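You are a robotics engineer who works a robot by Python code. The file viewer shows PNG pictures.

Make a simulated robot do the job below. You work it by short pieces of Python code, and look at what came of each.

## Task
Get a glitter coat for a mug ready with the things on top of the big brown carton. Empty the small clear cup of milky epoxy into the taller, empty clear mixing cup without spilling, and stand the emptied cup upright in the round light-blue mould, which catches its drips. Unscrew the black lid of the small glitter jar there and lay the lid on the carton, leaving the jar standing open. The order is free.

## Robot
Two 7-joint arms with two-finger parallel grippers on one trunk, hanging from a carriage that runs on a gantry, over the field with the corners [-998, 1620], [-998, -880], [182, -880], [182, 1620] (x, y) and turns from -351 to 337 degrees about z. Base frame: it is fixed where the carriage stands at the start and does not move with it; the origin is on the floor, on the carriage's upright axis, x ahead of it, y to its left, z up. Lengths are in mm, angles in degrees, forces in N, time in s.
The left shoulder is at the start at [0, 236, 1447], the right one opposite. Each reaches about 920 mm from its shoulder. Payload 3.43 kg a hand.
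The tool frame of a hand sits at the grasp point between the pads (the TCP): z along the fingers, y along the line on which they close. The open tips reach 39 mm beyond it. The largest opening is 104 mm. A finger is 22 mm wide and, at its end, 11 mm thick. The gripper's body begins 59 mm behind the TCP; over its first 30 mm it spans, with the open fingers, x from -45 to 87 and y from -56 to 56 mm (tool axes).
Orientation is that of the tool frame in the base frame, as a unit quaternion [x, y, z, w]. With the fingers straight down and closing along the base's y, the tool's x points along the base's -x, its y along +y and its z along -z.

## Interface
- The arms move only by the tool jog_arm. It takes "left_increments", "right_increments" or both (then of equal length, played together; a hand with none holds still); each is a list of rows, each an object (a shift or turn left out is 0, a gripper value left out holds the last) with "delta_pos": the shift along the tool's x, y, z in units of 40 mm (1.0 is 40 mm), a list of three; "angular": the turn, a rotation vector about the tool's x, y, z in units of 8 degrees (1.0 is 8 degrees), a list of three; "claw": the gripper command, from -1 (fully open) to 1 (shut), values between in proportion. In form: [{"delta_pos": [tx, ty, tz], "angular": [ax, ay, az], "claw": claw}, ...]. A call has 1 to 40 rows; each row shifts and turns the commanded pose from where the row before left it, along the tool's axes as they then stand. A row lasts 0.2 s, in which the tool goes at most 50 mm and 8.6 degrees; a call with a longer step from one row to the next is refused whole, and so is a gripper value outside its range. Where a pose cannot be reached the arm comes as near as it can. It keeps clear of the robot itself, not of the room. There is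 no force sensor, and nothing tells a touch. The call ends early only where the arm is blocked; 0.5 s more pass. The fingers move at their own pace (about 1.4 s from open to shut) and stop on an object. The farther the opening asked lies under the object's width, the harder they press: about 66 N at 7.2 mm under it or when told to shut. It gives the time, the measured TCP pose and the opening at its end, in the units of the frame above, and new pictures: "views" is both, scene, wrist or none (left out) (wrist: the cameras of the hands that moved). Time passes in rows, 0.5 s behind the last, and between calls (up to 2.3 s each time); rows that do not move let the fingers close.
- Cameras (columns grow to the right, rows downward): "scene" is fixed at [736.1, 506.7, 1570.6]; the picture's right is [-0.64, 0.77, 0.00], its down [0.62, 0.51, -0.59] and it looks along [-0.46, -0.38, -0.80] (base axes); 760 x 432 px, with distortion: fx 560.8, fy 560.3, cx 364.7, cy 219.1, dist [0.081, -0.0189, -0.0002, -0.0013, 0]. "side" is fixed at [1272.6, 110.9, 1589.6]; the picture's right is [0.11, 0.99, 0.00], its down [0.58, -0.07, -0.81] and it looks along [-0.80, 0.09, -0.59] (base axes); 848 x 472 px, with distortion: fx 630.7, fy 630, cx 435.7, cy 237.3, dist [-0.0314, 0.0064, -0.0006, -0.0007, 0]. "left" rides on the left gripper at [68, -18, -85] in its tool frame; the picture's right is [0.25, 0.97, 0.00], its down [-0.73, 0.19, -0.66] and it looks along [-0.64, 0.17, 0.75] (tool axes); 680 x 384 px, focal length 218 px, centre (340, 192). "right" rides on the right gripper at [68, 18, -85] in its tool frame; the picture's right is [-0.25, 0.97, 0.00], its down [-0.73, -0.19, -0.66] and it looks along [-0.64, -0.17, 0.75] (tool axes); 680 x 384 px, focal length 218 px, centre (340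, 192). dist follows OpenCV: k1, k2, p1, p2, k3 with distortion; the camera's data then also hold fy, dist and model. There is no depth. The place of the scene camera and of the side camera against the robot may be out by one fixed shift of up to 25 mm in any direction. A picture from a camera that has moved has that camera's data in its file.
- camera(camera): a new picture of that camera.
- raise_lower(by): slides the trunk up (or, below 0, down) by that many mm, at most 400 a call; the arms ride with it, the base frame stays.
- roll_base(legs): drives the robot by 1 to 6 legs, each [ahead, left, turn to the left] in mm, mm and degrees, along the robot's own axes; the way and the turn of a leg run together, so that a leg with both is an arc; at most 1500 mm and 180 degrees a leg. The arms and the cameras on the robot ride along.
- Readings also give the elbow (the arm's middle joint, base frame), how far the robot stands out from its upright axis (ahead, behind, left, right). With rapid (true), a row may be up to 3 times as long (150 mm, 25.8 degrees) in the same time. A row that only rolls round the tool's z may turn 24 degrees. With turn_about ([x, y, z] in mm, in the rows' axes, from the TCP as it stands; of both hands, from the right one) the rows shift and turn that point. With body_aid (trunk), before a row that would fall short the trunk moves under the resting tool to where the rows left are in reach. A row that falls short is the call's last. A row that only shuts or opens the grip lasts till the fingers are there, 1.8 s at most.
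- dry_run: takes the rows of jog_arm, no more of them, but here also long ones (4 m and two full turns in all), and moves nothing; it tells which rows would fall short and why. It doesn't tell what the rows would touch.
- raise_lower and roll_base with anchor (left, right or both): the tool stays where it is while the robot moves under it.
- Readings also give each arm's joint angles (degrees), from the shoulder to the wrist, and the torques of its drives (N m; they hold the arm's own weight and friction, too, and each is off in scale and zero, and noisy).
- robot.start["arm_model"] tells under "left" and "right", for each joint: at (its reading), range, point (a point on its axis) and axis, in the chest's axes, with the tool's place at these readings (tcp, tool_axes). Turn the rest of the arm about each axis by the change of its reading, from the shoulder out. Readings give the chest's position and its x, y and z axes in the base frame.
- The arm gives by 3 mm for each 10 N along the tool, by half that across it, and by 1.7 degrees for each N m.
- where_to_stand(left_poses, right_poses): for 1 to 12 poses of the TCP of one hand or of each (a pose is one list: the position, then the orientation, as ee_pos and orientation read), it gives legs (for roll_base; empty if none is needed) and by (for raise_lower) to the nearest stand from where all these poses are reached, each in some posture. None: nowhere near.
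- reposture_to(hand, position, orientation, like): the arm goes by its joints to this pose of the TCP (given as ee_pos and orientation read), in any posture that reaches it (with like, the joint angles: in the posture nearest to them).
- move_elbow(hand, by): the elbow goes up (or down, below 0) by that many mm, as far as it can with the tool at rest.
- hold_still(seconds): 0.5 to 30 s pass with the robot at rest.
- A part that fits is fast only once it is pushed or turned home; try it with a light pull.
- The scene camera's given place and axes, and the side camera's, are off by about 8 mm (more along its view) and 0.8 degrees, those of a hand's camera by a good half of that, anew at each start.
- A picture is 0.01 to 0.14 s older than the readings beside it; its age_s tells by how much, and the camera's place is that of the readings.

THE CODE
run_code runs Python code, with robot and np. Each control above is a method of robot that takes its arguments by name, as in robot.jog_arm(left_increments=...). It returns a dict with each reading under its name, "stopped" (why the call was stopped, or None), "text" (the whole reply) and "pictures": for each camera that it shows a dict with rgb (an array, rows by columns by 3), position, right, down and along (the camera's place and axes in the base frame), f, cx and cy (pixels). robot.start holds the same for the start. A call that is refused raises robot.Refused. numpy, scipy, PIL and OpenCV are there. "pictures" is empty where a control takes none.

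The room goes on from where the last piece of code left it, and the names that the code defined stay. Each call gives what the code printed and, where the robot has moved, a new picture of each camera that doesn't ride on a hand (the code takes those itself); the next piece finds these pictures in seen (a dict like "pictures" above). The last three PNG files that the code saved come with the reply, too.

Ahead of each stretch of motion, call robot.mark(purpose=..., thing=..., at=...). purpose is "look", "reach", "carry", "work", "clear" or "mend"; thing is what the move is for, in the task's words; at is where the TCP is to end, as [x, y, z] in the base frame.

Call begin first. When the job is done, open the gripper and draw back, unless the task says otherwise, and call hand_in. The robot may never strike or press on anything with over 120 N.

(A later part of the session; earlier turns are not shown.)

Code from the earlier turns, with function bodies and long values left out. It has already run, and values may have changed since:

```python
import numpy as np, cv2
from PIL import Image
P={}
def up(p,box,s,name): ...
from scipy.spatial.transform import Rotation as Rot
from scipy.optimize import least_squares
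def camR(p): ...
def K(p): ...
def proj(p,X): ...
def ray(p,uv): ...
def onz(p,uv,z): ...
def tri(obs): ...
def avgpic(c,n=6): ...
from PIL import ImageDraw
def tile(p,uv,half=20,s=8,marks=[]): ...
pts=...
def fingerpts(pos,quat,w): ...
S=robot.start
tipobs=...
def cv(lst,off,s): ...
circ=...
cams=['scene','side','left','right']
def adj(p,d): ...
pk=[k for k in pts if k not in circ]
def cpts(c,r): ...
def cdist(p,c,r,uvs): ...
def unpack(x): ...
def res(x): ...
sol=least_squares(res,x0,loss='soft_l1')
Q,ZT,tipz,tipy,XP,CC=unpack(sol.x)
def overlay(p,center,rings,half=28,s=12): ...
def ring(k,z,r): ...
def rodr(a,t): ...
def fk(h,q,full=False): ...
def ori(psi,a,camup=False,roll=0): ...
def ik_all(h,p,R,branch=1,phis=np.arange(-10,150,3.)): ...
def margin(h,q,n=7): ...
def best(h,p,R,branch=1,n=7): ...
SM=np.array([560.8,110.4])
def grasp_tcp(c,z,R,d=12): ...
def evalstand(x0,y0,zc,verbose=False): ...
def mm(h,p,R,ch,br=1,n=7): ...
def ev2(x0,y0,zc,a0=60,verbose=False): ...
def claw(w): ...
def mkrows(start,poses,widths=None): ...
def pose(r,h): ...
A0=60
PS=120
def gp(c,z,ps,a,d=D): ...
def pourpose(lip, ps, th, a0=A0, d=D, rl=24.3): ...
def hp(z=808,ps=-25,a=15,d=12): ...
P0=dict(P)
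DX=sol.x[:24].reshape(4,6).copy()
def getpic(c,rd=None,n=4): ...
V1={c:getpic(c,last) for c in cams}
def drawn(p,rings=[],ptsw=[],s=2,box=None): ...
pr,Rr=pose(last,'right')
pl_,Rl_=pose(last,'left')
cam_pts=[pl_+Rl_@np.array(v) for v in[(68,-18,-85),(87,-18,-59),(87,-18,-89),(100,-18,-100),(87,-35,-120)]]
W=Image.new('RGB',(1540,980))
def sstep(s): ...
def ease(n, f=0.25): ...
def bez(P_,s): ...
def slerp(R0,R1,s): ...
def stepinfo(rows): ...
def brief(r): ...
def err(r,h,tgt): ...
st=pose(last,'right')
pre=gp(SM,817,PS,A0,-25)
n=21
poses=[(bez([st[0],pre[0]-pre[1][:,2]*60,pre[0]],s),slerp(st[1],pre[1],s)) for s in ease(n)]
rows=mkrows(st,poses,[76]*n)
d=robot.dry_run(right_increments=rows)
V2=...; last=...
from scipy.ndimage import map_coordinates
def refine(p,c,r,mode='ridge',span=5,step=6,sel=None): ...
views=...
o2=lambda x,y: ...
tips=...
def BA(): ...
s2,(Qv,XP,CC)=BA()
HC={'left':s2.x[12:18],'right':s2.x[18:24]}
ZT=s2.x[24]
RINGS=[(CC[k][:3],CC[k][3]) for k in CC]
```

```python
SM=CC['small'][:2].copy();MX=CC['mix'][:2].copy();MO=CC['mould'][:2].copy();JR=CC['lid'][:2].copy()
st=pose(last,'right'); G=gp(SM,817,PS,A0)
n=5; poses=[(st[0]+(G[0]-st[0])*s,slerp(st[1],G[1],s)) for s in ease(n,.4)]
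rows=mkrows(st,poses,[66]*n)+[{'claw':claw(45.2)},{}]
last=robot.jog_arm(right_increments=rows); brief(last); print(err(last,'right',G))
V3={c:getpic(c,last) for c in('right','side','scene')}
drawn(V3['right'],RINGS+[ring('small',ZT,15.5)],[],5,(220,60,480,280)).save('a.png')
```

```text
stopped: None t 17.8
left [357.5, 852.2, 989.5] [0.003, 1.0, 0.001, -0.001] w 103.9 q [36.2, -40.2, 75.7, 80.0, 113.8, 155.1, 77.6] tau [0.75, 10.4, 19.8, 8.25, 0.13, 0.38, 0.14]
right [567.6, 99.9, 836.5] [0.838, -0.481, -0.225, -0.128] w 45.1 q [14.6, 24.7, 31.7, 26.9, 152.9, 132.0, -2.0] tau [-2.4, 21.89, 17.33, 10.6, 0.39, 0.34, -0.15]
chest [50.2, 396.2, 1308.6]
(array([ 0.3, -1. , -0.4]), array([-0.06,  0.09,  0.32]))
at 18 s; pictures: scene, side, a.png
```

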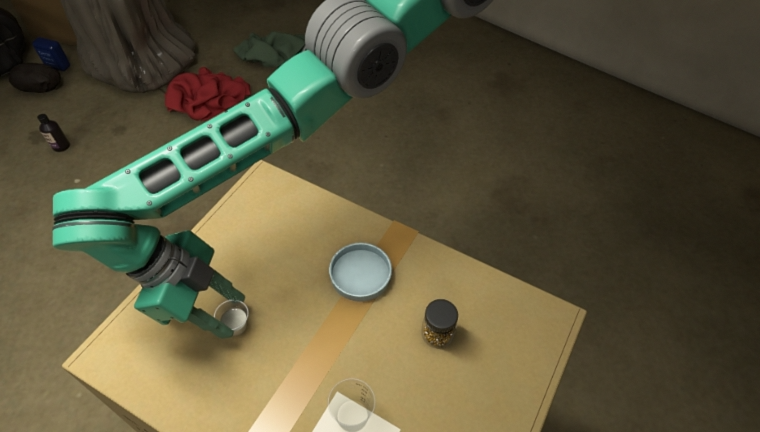

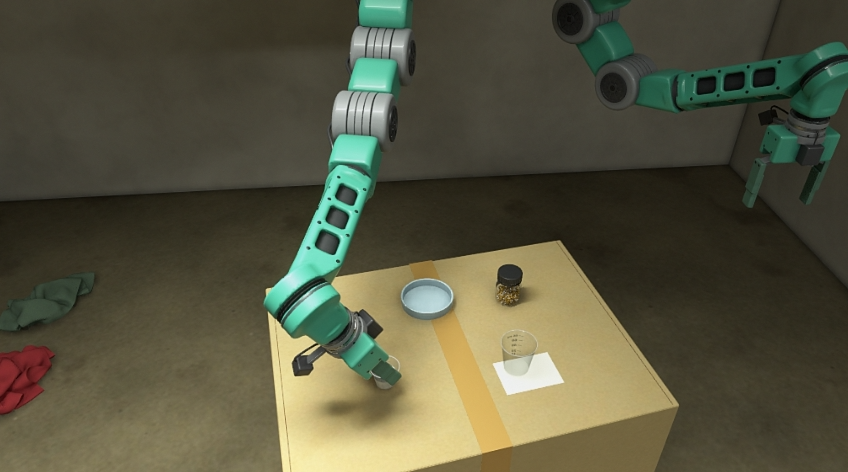

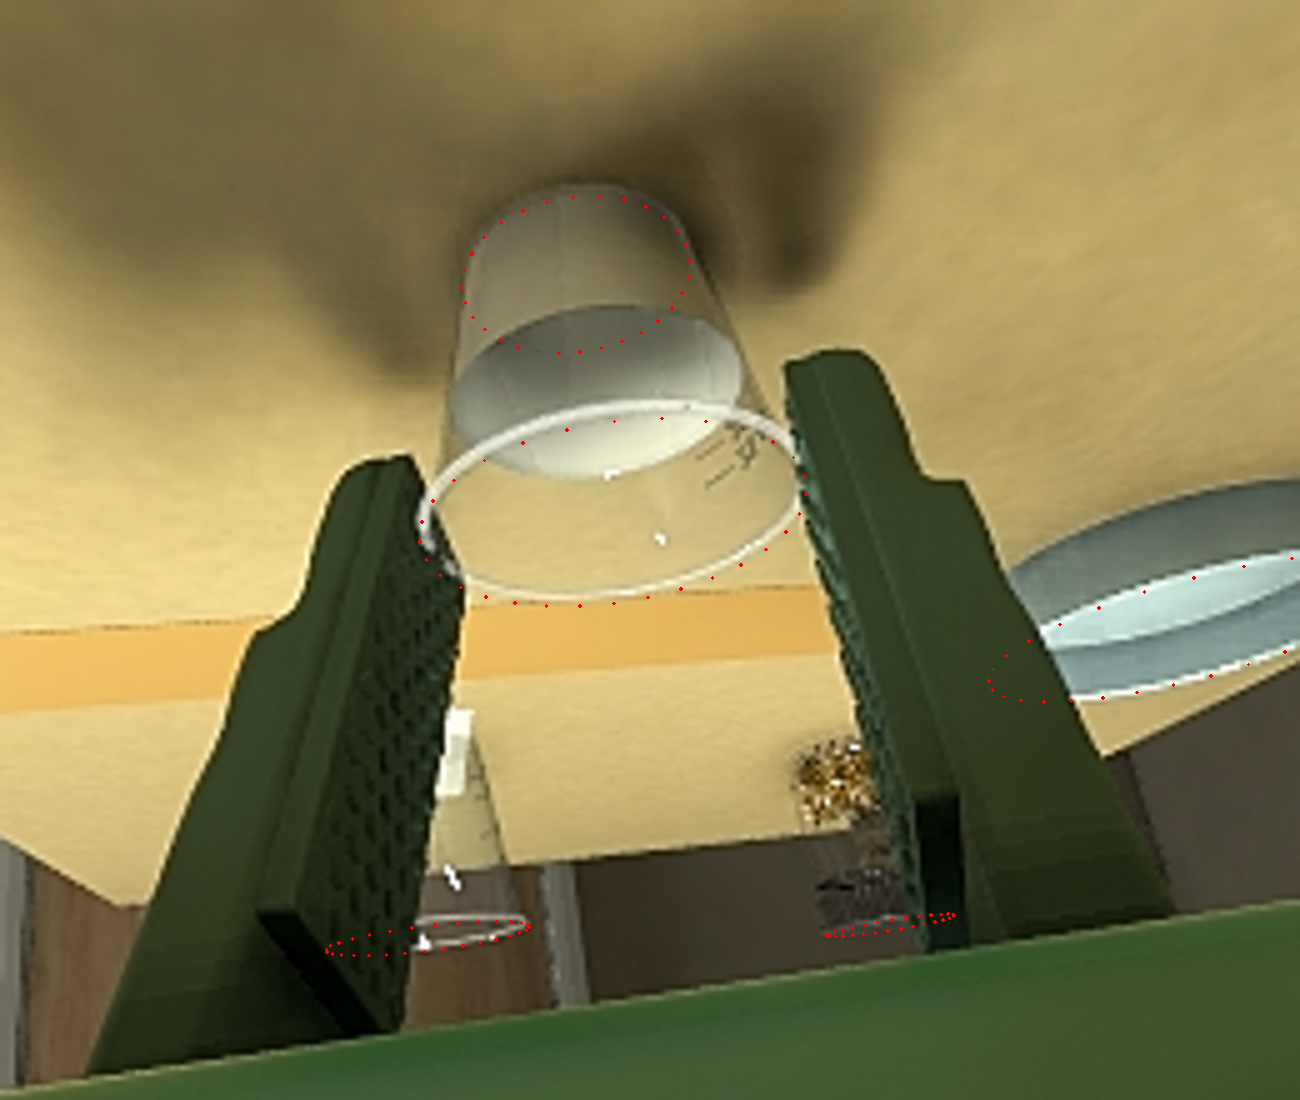

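```python
p=V3['right']; uv=refine(p,CC['small'][:3]+[1,-1.5,0],23.9,span=4,step=4,sel=lambda X:308<X[0]<377)
f=least_squares(lambda x:cdist(p,x[:3],23.88,np.array(uv)),CC['small'][:3],loss='soft_l1'); print(len(uv),f.x,np.std(f.fun))
pr,Rr=pose(last,'right'); print('rim centre in tool',Rr.T@(f.x-pr))
W=Image.new('RGB',(1600,1300))
W.paste(tile(p,(305,165),20,20),(0,0)); W.paste(tile(p,(378,150),20,20),(800,0))
W.paste(tile(V3['scene'],(228,315),25,10),(0,800)); W.paste(tile(V3['side'],(385,370),25,10),(800,800)); W.save('a.png')
# wall silhouette in the earlier view
drawn(Qv['r2'],[ring('small',816,23.0),ring('small',808,21.4)],[],14,(300,95,380,155)).save('b.png')
```

```text
31 [561.03 111.2  815.46] 1.077310970427428
rim centre in tool [-0.8  -0.07 24.76]
at 18 s; pictures: a.png, b.png
```

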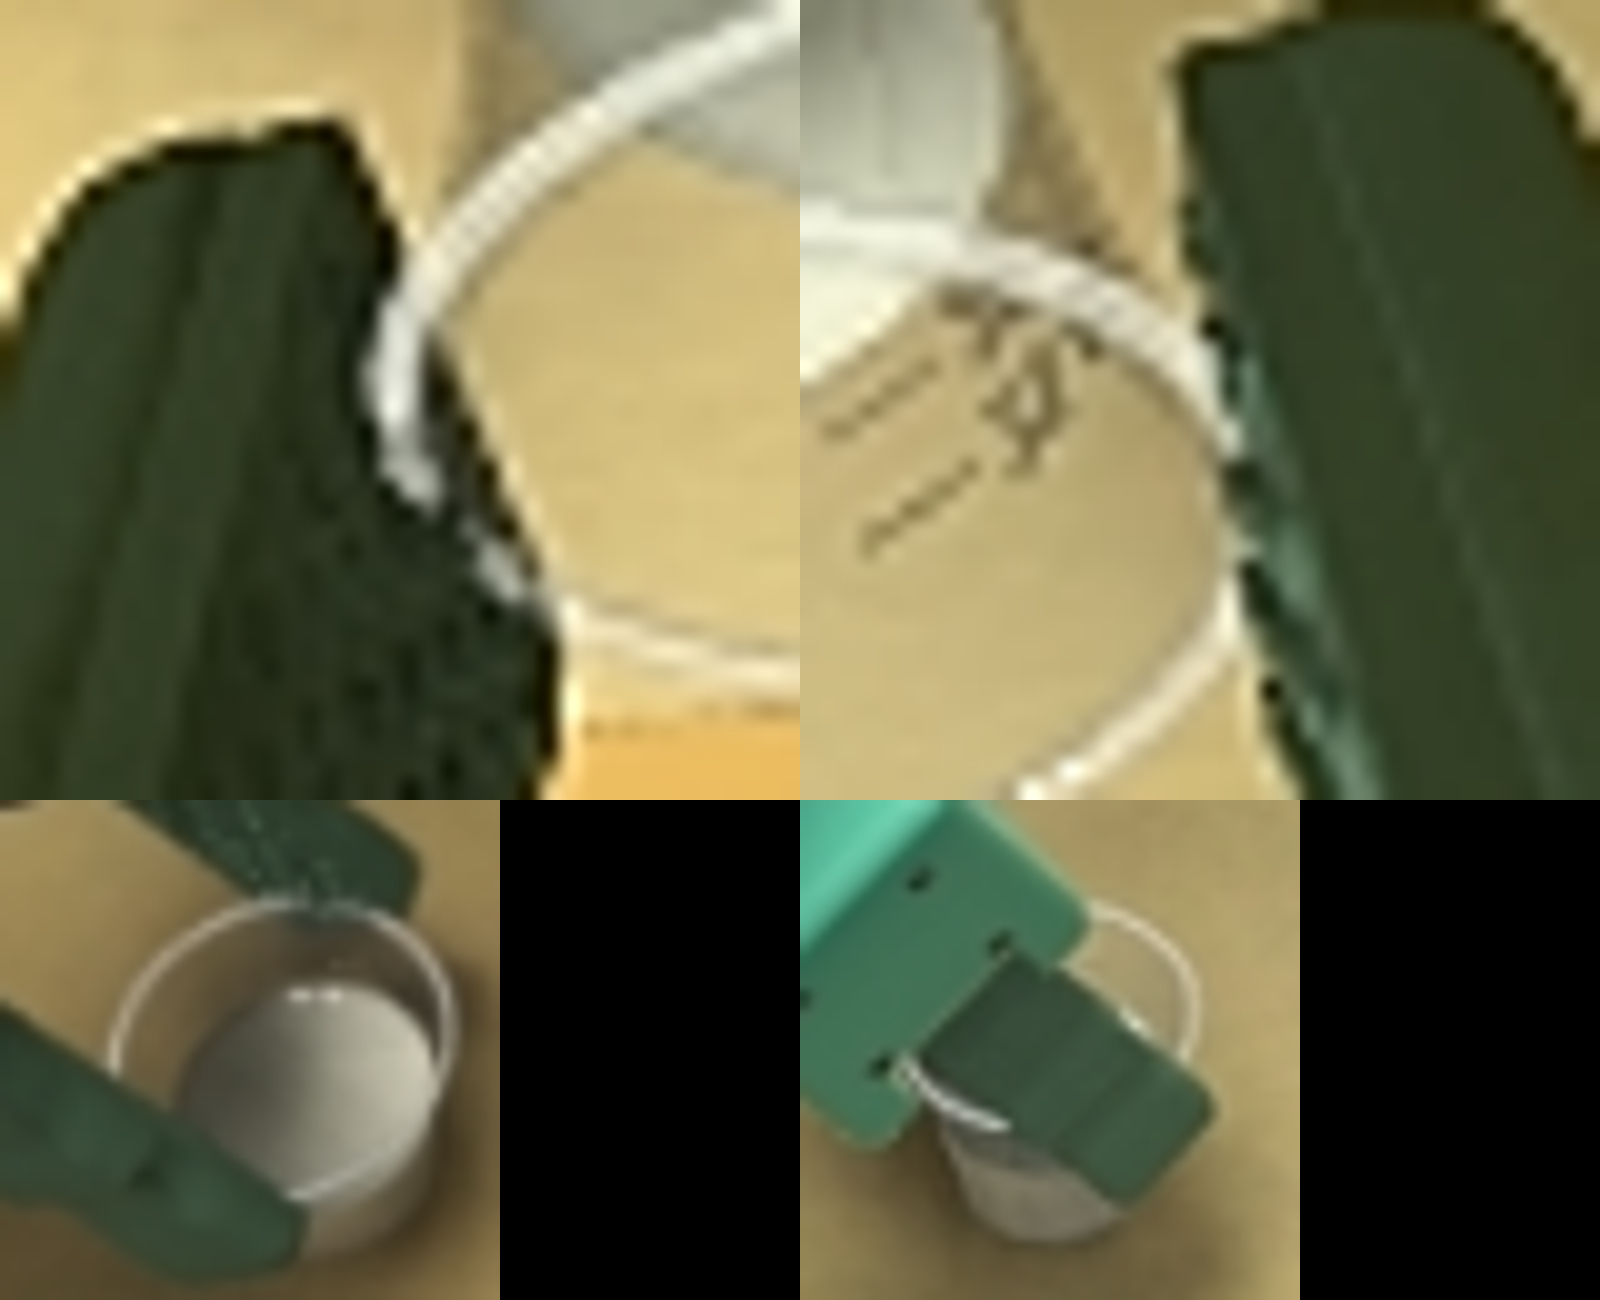

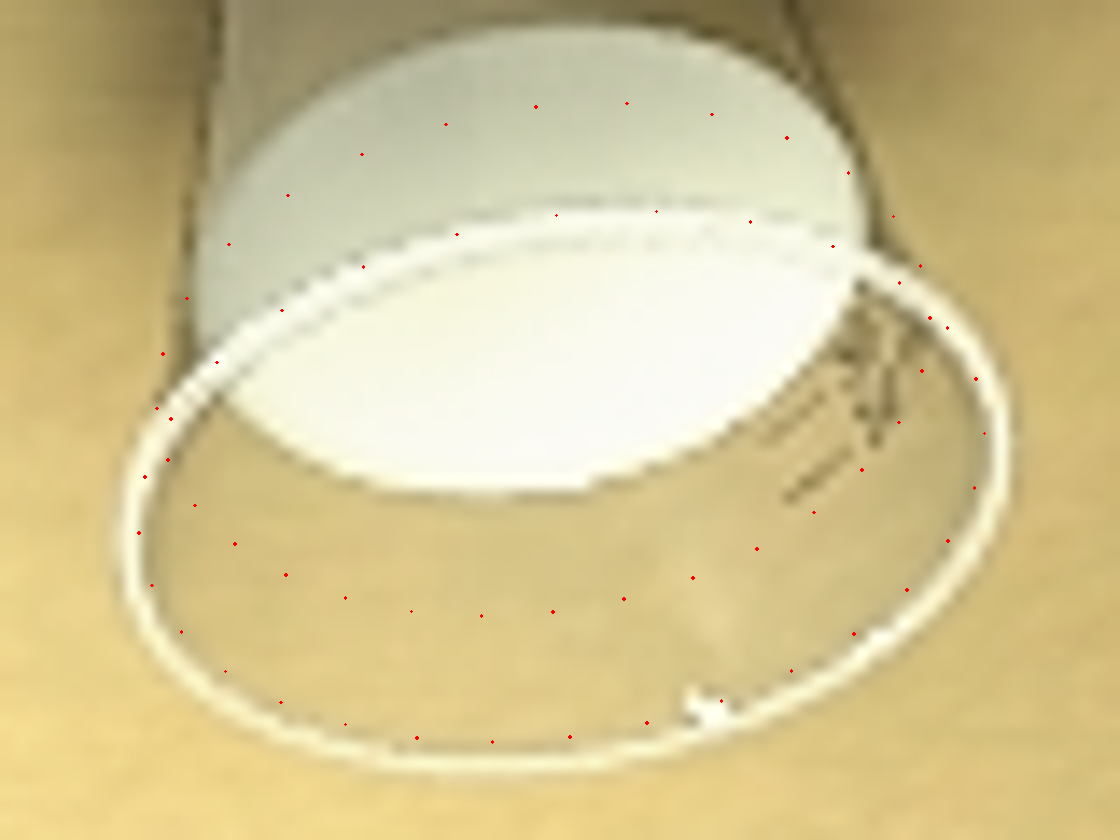

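```python
last=robot.jog_arm(right_increments=[{'claw':claw(42.0)}]); brief(last); print(err(last,'right',G))
V4={c:getpic(c,last) for c in('right',)}
drawn(V4['right'],RINGS+[ring('small',ZT,15.5)],[],5,(220,60,480,280)).save('a.png')
```

```text
stopped: None t 18.6
left [357.5, 852.2, 989.5] [0.003, 1.0, 0.001, -0.001] w 103.9 q [36.2, -40.2, 75.7, 80.0, 113.8, 155.1, 77.6] tau [0.68, 10.17, 20.26, 7.81, 0.2, 0.41, 0.19]
right [567.5, 99.9, 836.4] [0.838, -0.481, -0.225, -0.128] w 44.1 q [14.6, 24.7, 31.6, 26.9, 152.9, 132.0, -2.0] tau [-2.35, 21.26, 17.63, 10.28, 0.35, 0.42, -0.13]
chest [50.2, 396.2, 1308.7]
(array([ 0.2, -1. , -0.5]), array([-0.06,  0.09,  0.32]))
at 19 s; pictures: scene, side, a.png
```

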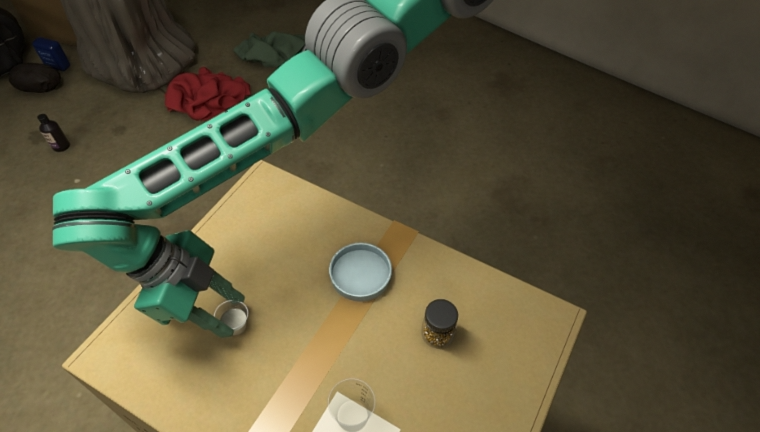

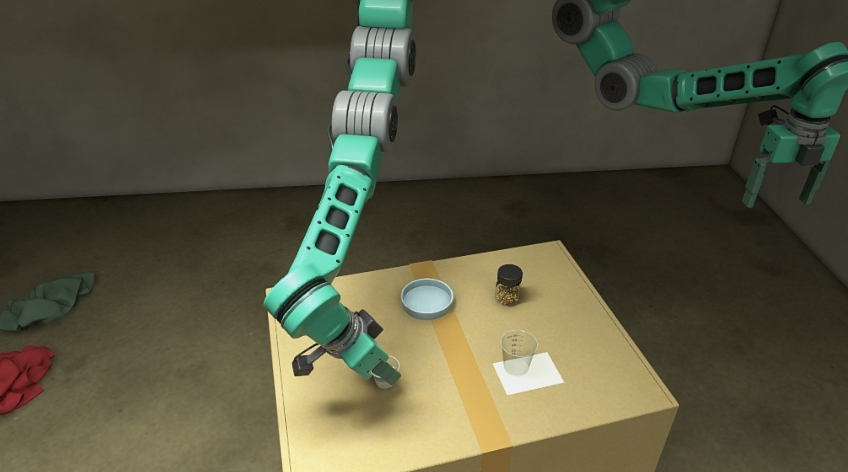

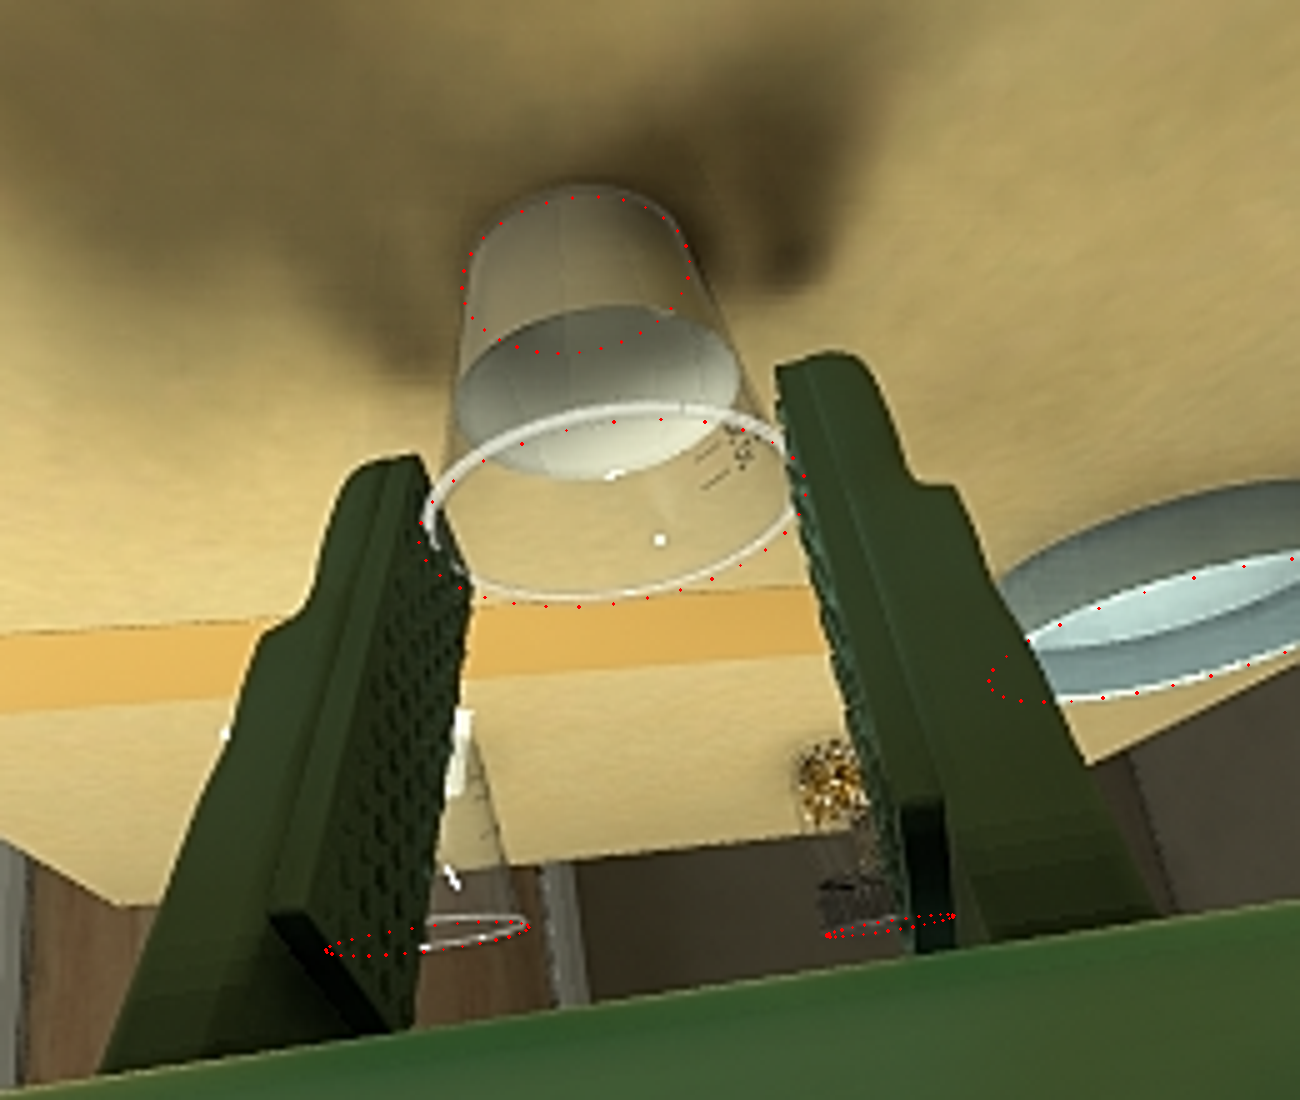

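```python
W=Image.new('RGB',(1800,1000))
W.paste(drawn(V3['right'],[],[],9,(292,85,392,195)),(0,0)); W.paste(drawn(V4['right'],[],[],9,(292,85,392,195)),(900,0)); W.save('a.png')
V4['scene']=getpic('scene',last,8)
W=Image.new('RGB',(1800,600))
for i,p in enumerate([Qv['scene'],V3['scene'],V4['scene']]): W.paste(tile(p,(231,317),25,12),(600*i,0))
W.save('b.png')
a=V3['right']['rgb'].astype(int);b=V4['right']['rgb'].astype(int)
Image.fromarray(np.clip(128+2*(b-a),0,255).astype(np.uint8)).crop((292,85,392,195)).resize((900,990),Image.BICUBIC).save('c.png')
```

```text
at 19 s; pictures: a.png, b.png, c.png
```

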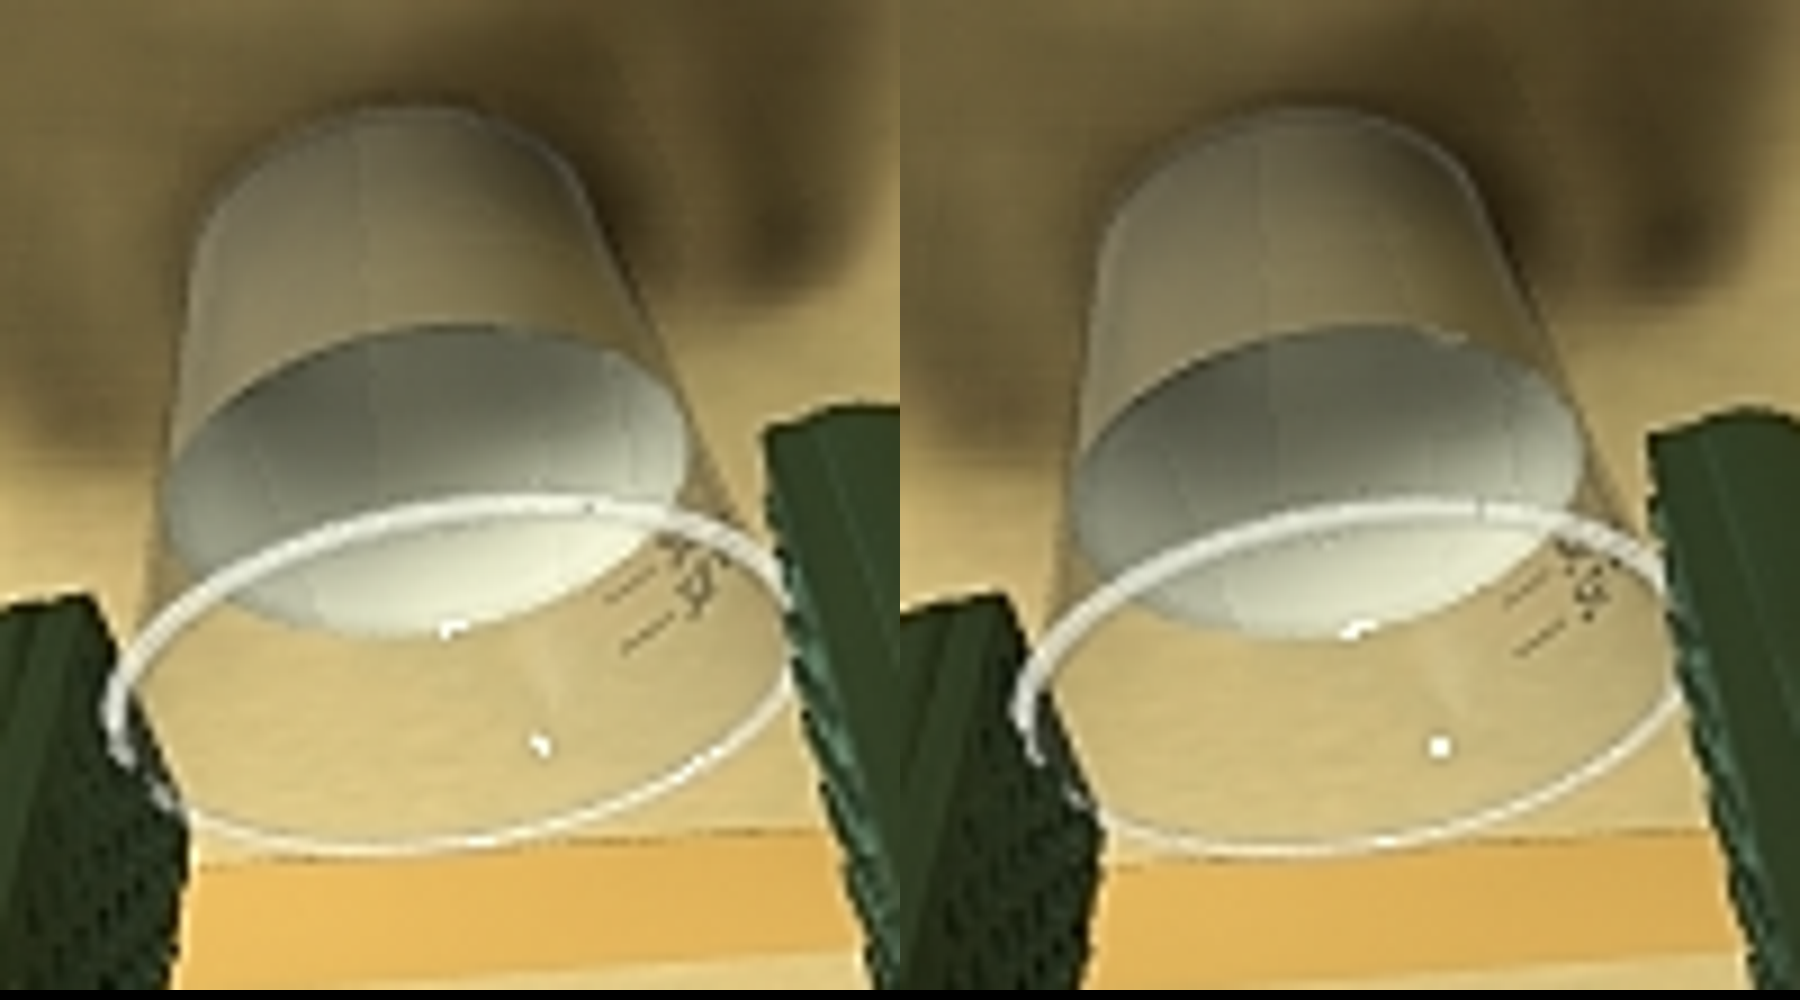

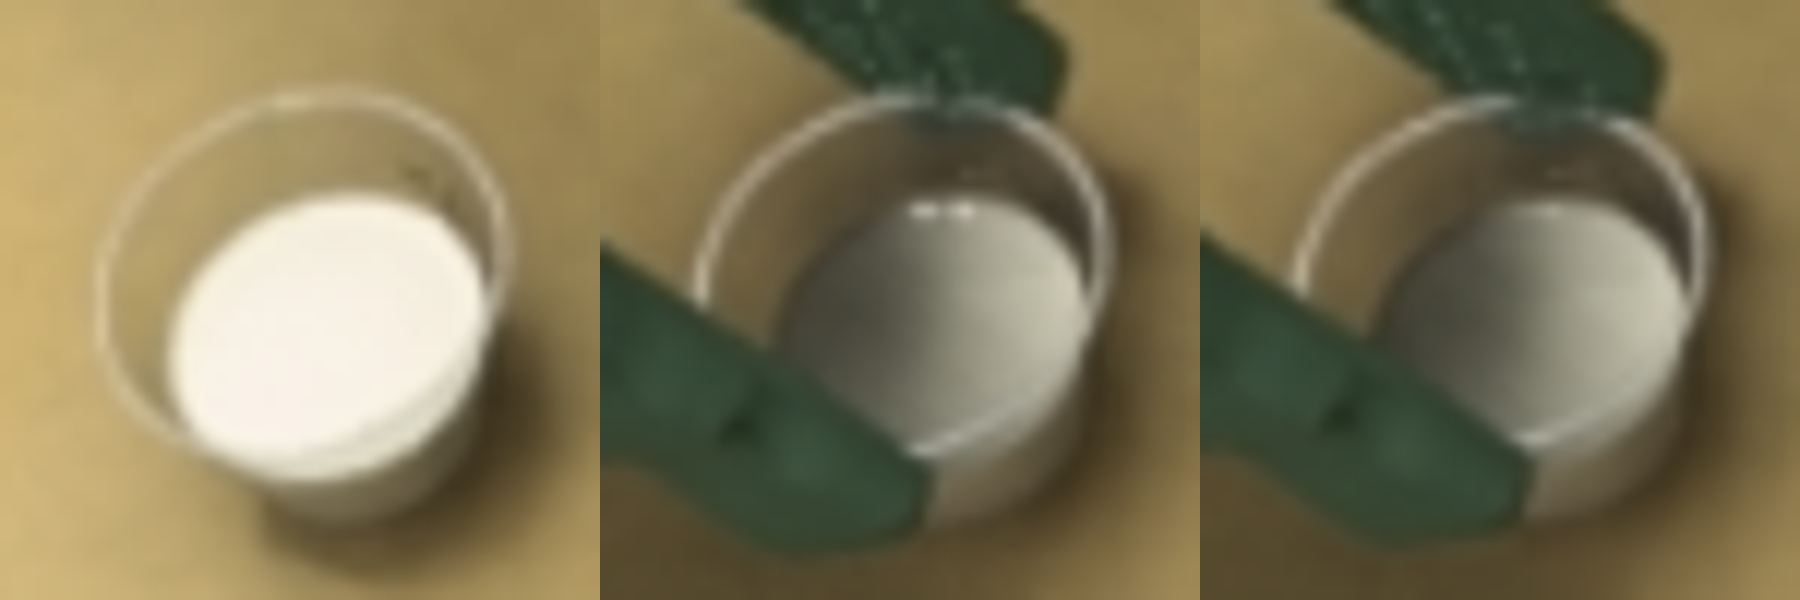

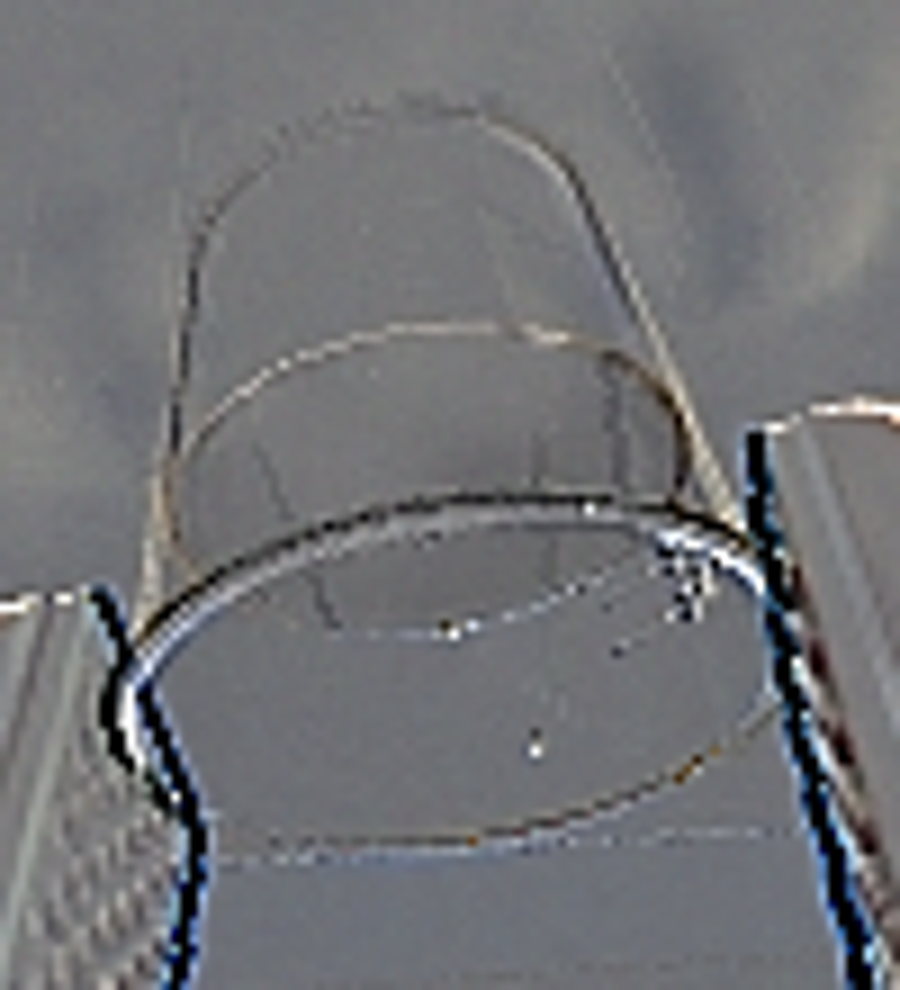

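```python
from scipy.interpolate import PchipInterpolator as PC
fv=np.array([np.cos(np.radians(PS)),np.sin(np.radians(PS)),0])
TH=[0,15,30,45,60,90,105,124]
back=PC(TH,[18,14,10,8,6,3,2,0]); lipz=PC(TH,[887,880,872,863,857,854,856,863])
def pp(t): return pourpose(np.r_[MX,float(lipz(t))]-fv*float(back(t)),PS,t,d=14.5,rl=23.5)
# points of the held cup and of the hand, in the tool frame
Rg=ori(PS,A0); cupT=[]
for h_ in np.linspace(0,1,12): cupT+=list((cpts([0,0,-37.5*h_],24.5 if h_==0 else 23-7*h_)[::5])@Rg+[-0.8,0,24.6])
cupT=np.array(cupT)
def boxpts(lo,hi,st=4):
    g=[np.linspace(a,b,max(2,int((b-a)/st)+1)) for a,b in zip(lo,hi)]; X=np.array(np.meshgrid(*g)).reshape(3,-1).T
    return X[((X==lo)|(X==hi)).any(1)]
def cylpts(r,z0,z1): return np.vstack([cpts([0,0,z],r)[::5] for z in np.arange(z0,z1,5)])
def handpts(w,side=1):
    cy=18*side
    return np.vstack([boxpts([-11,w/2,-59],[11,w/2+12,39]),boxpts([-11,-w/2-12,-59],[11,-w/2,39]),boxpts([-26,-56,-112],[26,56,-59]),boxpts([-45,-16,-100],[-26,16,-62]),boxpts([55,cy-18,-114],[92,cy+18,-76]),cylpts(36,-150,-112),cylpts(58,-260,-150)])
rimM=cpts(CC['mix'][:3],30.5)
from scipy.spatial import cKDTree
for t in [0,15,30,45,60,75,90,105,124]:
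    p,R=pp(t); C=cupT@R.T+p; H=handpts(44)@R.T+p
    print(t,p.round(),'cup-rim',cKDTree(C).query(rimM)[0].min().round(1),'hand-rim',cKDTree(H).query(rimM)[0].min().round(1),'hand min z',H[:,2].min().round(),'jar',np.linalg.norm(H[H[:,2]<870][:,:2]-JR,axis=1).min().round() if (H[:,2]<870).any() else '-')
st=pose(last,'right'); T0=pp(15)
n=15; ss=ease(n,.4)
poses=[(bez([st[0],st[0]+[0,0,70],T0[0]+[4,-70,12],T0[0]],s),slerp(st[1],T0[1],sstep((s-.6)/.4))) for s in ss]
for p,R in poses:
    C=cupT@R.T+p; print(p.round(),C[:,2].min().round(),cKDTree(C).query(rimM)[0].min().round(1))
rows=mkrows(st,poses); print(stepinfo(rows))
d=robot.dry_run(right_increments=rows+mkrows(T0,[pp(t) for t in np.linspace(20,124,20)])); print(d['text'])
```

```text
0 [578. 284. 908.] cup-rim 11.8 hand-rim 36.0 hand min z 869.0 jar 178.0
15 [573. 293. 910.] cup-rim 7.8 hand-rim 35.2 hand min z 869.0 jar 178.0
30 [566. 304. 908.] cup-rim 6.5 hand-rim 31.2 hand min z 869.0 jar 159.0
45 [560. 315. 903.] cup-rim 7.8 hand-rim 24.7 hand min z 863.0 jar 157.0
60 [554. 326. 899.] cup-rim 9.6 hand-rim 21.2 hand min z 859.0 jar 152.0
75 [548. 337. 895.] cup-rim 14.5 hand-rim 21.5 hand min z 860.0 jar 148.0
90 [542. 346. 890.] cup-rim 20.5 hand-rim 22.7 hand min z 861.0 jar 142.0
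105 [537. 355. 885.] cup-rim 26.2 hand-rim 26.3 hand min z 858.0 jar 121.0
124 [532. 363. 881.] cup-rim 31.6 hand-rim 32.7 hand min z 805.0 jar 81.0
[568. 100. 839.] 781.0 165.9
[568. 101. 846.] 788.0 164.4
[568. 104. 857.] 798.0 160.9
[568. 111. 869.] 811.0 154.2
[569. 123. 881.] 823.0 143.7
[570. 139. 892.] 834.0 129.6
[571. 159. 900.] 842.0 112.8
[572. 182. 907.] 848.0 92.3
[573. 205. 911.] 852.0 70.4
[574. 229. 913.] 853.0 50.9
[574. 251. 913.] 851.0 34.8
[574. 270. 913.] 849.0 21.8
[573. 283. 911.] 848.0 12.8
[573. 291. 910.] 846.0 8.4
[573. 293. 910.] 846.0 7.8
(np.float64(24.093863311555967), np.float64(4.7334902510885195))
every row is in reach
at 19 s; pictures: scene, side
```

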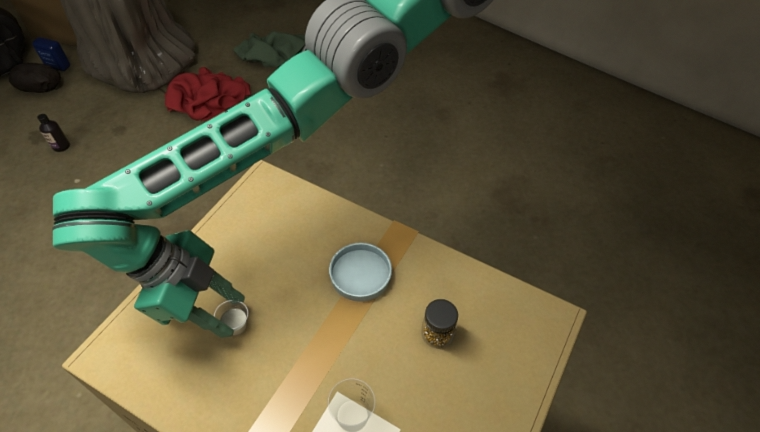

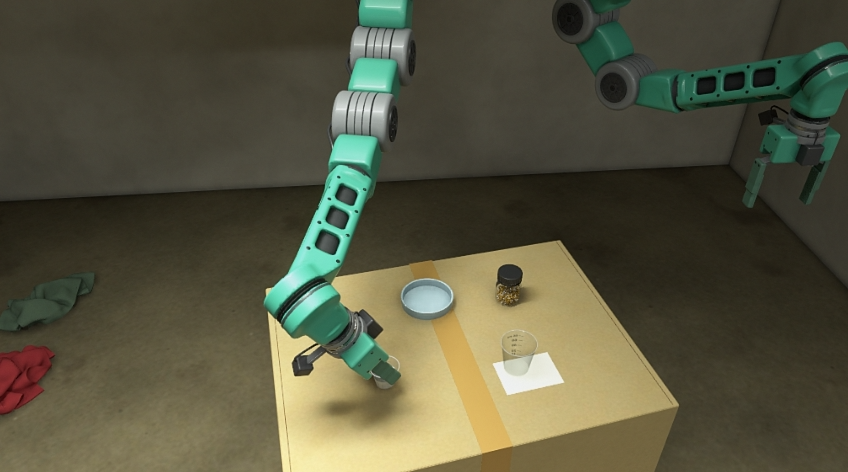

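```python
lipz=PC(TH,[889,882,874,864,858,855,857,865]); T0=pp(15)
robot.mark(purpose='carry',thing='small clear cup of epoxy',at=T0[0].round().tolist())
poses=[(bez([st[0],st[0]+[0,0,70],T0[0]+[4,-70,12],T0[0]],s),slerp(st[1],T0[1],sstep((s-.55)/.45))) for s in ss]
last=robot.jog_arm(right_increments=mkrows(st,poses)); brief(last); print(err(last,'right',T0))
V5={c:getpic(c,last) for c in('right','side','scene')}
def cupmarks(rd):
    p,R=pose(rd,'right'); return np.vstack([cupT[:37],cupT[-37:]])@R.T+p
drawn(V5['right'],[RINGS[3]],cupmarks(last),4,(200,20,480,280)).save('a.png')
W=Image.new('RGB',(1600,800))
W.paste(drawn(V5['side'],[RINGS[3]],cupmarks(last),8,(460,285,560,385)),(0,0)); W.paste(drawn(V5['scene'],[RINGS[3]],cupmarks(last),8,(280,332,380,432)),(800,0)); W.save('b.png')
```

```text
stopped: None t 22.1
left [357.5, 852.2, 989.5] [0.003, 1.0, 0.001, -0.001] w 103.9 q [36.2, -40.2, 75.6, 80.0, 113.8, 155.1, 77.6] tau [0.66, 10.56, 20.11, 7.95, 0.17, 0.38, 0.12]
right [574.7, 294.6, 911.9] [0.858, -0.497, -0.112, -0.066] w 41.5 q [-9.1, 10.3, 43.9, 46.6, 144.9, 134.0, 22.6] tau [-2.99, 18.71, 18.9, 12.06, 0.22, -0.09, -0.06]
chest [50.2, 396.2, 1308.7]
(array([1.9, 1.3, 0.2]), array([ 0.  , -0.13, -0.18]))
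at 23 s; pictures: scene, side, a.png, b.png
```

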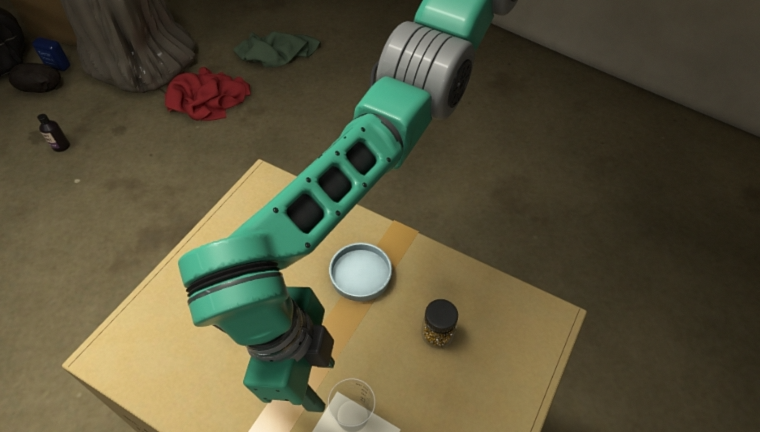

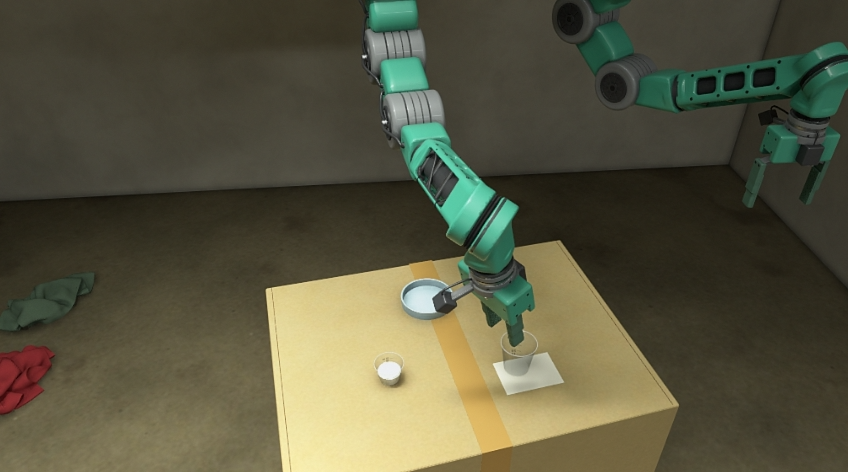

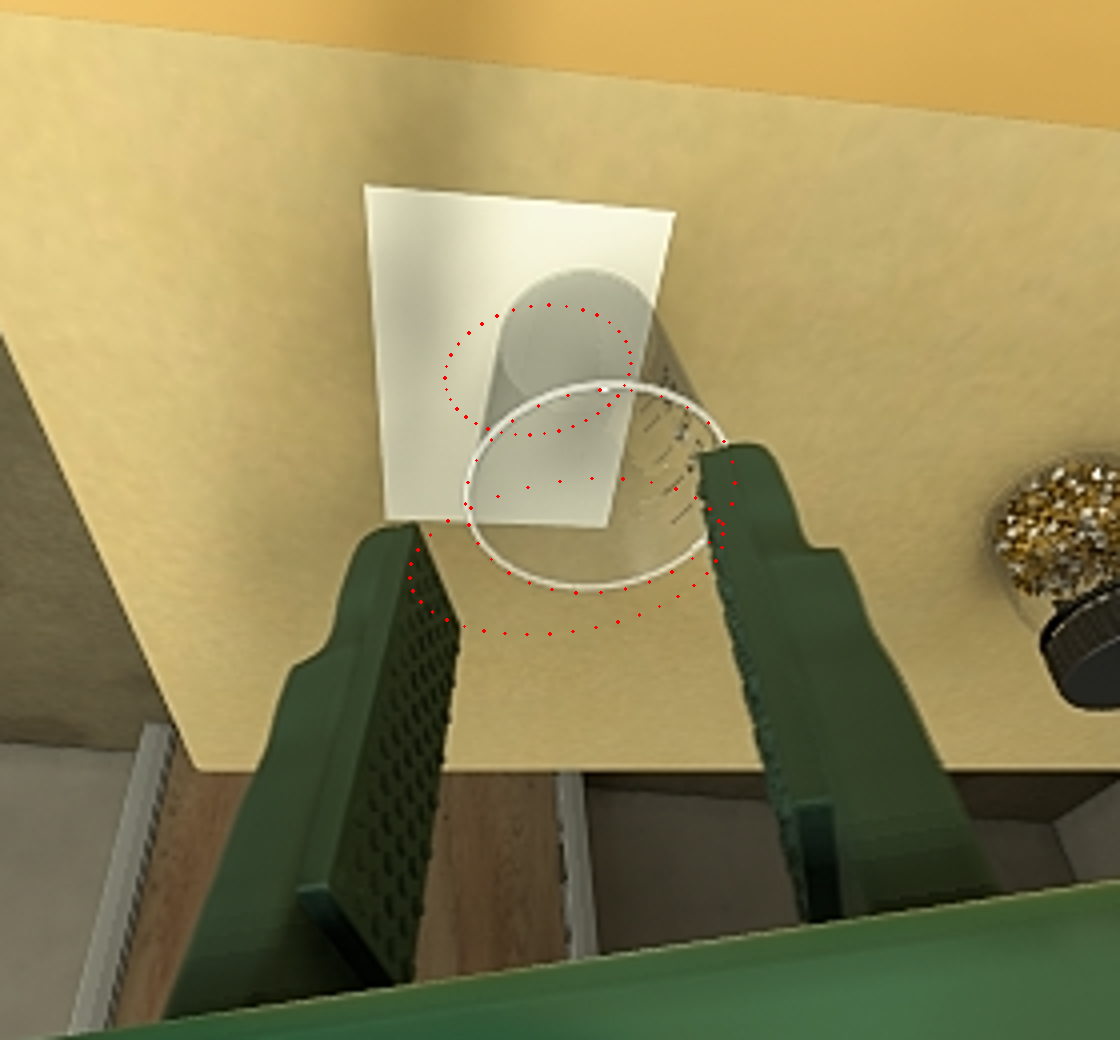

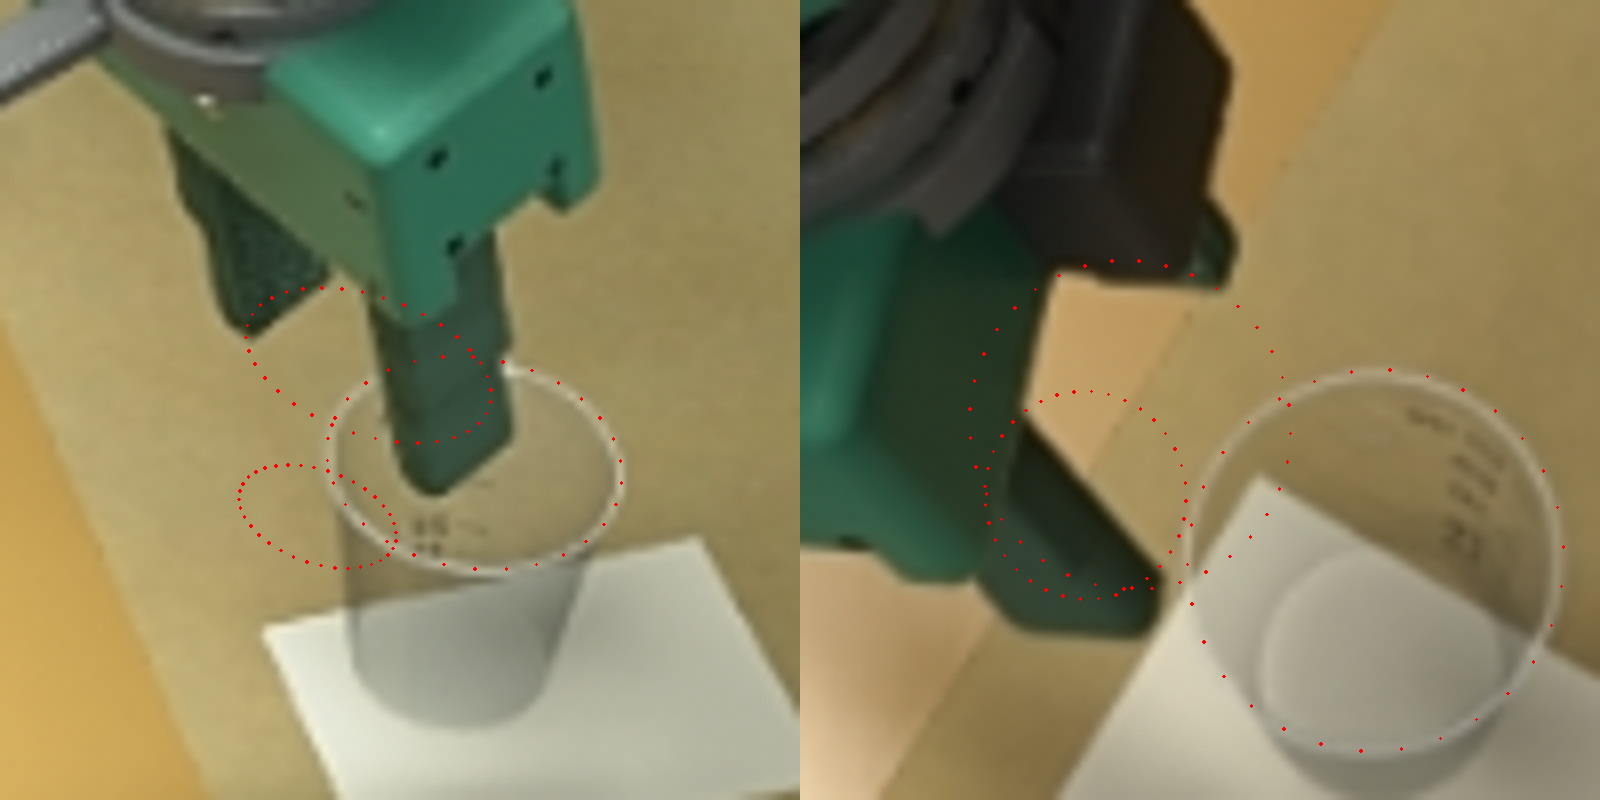

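```python
V5['side']=getpic('side',last,10); V5['scene']=getpic('scene',last,10)
W=Image.new('RGB',(1600,800))
W.paste(drawn(Qv['side'],[RINGS[2]],[],10,(345,335,425,415)),(0,0)); W.paste(drawn(V5['side'],[RINGS[2]],[],10,(345,335,425,415)),(800,0)); W.save('a.png')
drawn(V5['right'],[],[],2).save('b.png')
drawn(V5['side'],[],[],4,(260,260,600,472)).save('c.png')
```

```text
at 24 s; pictures: a.png, b.png, c.png
```

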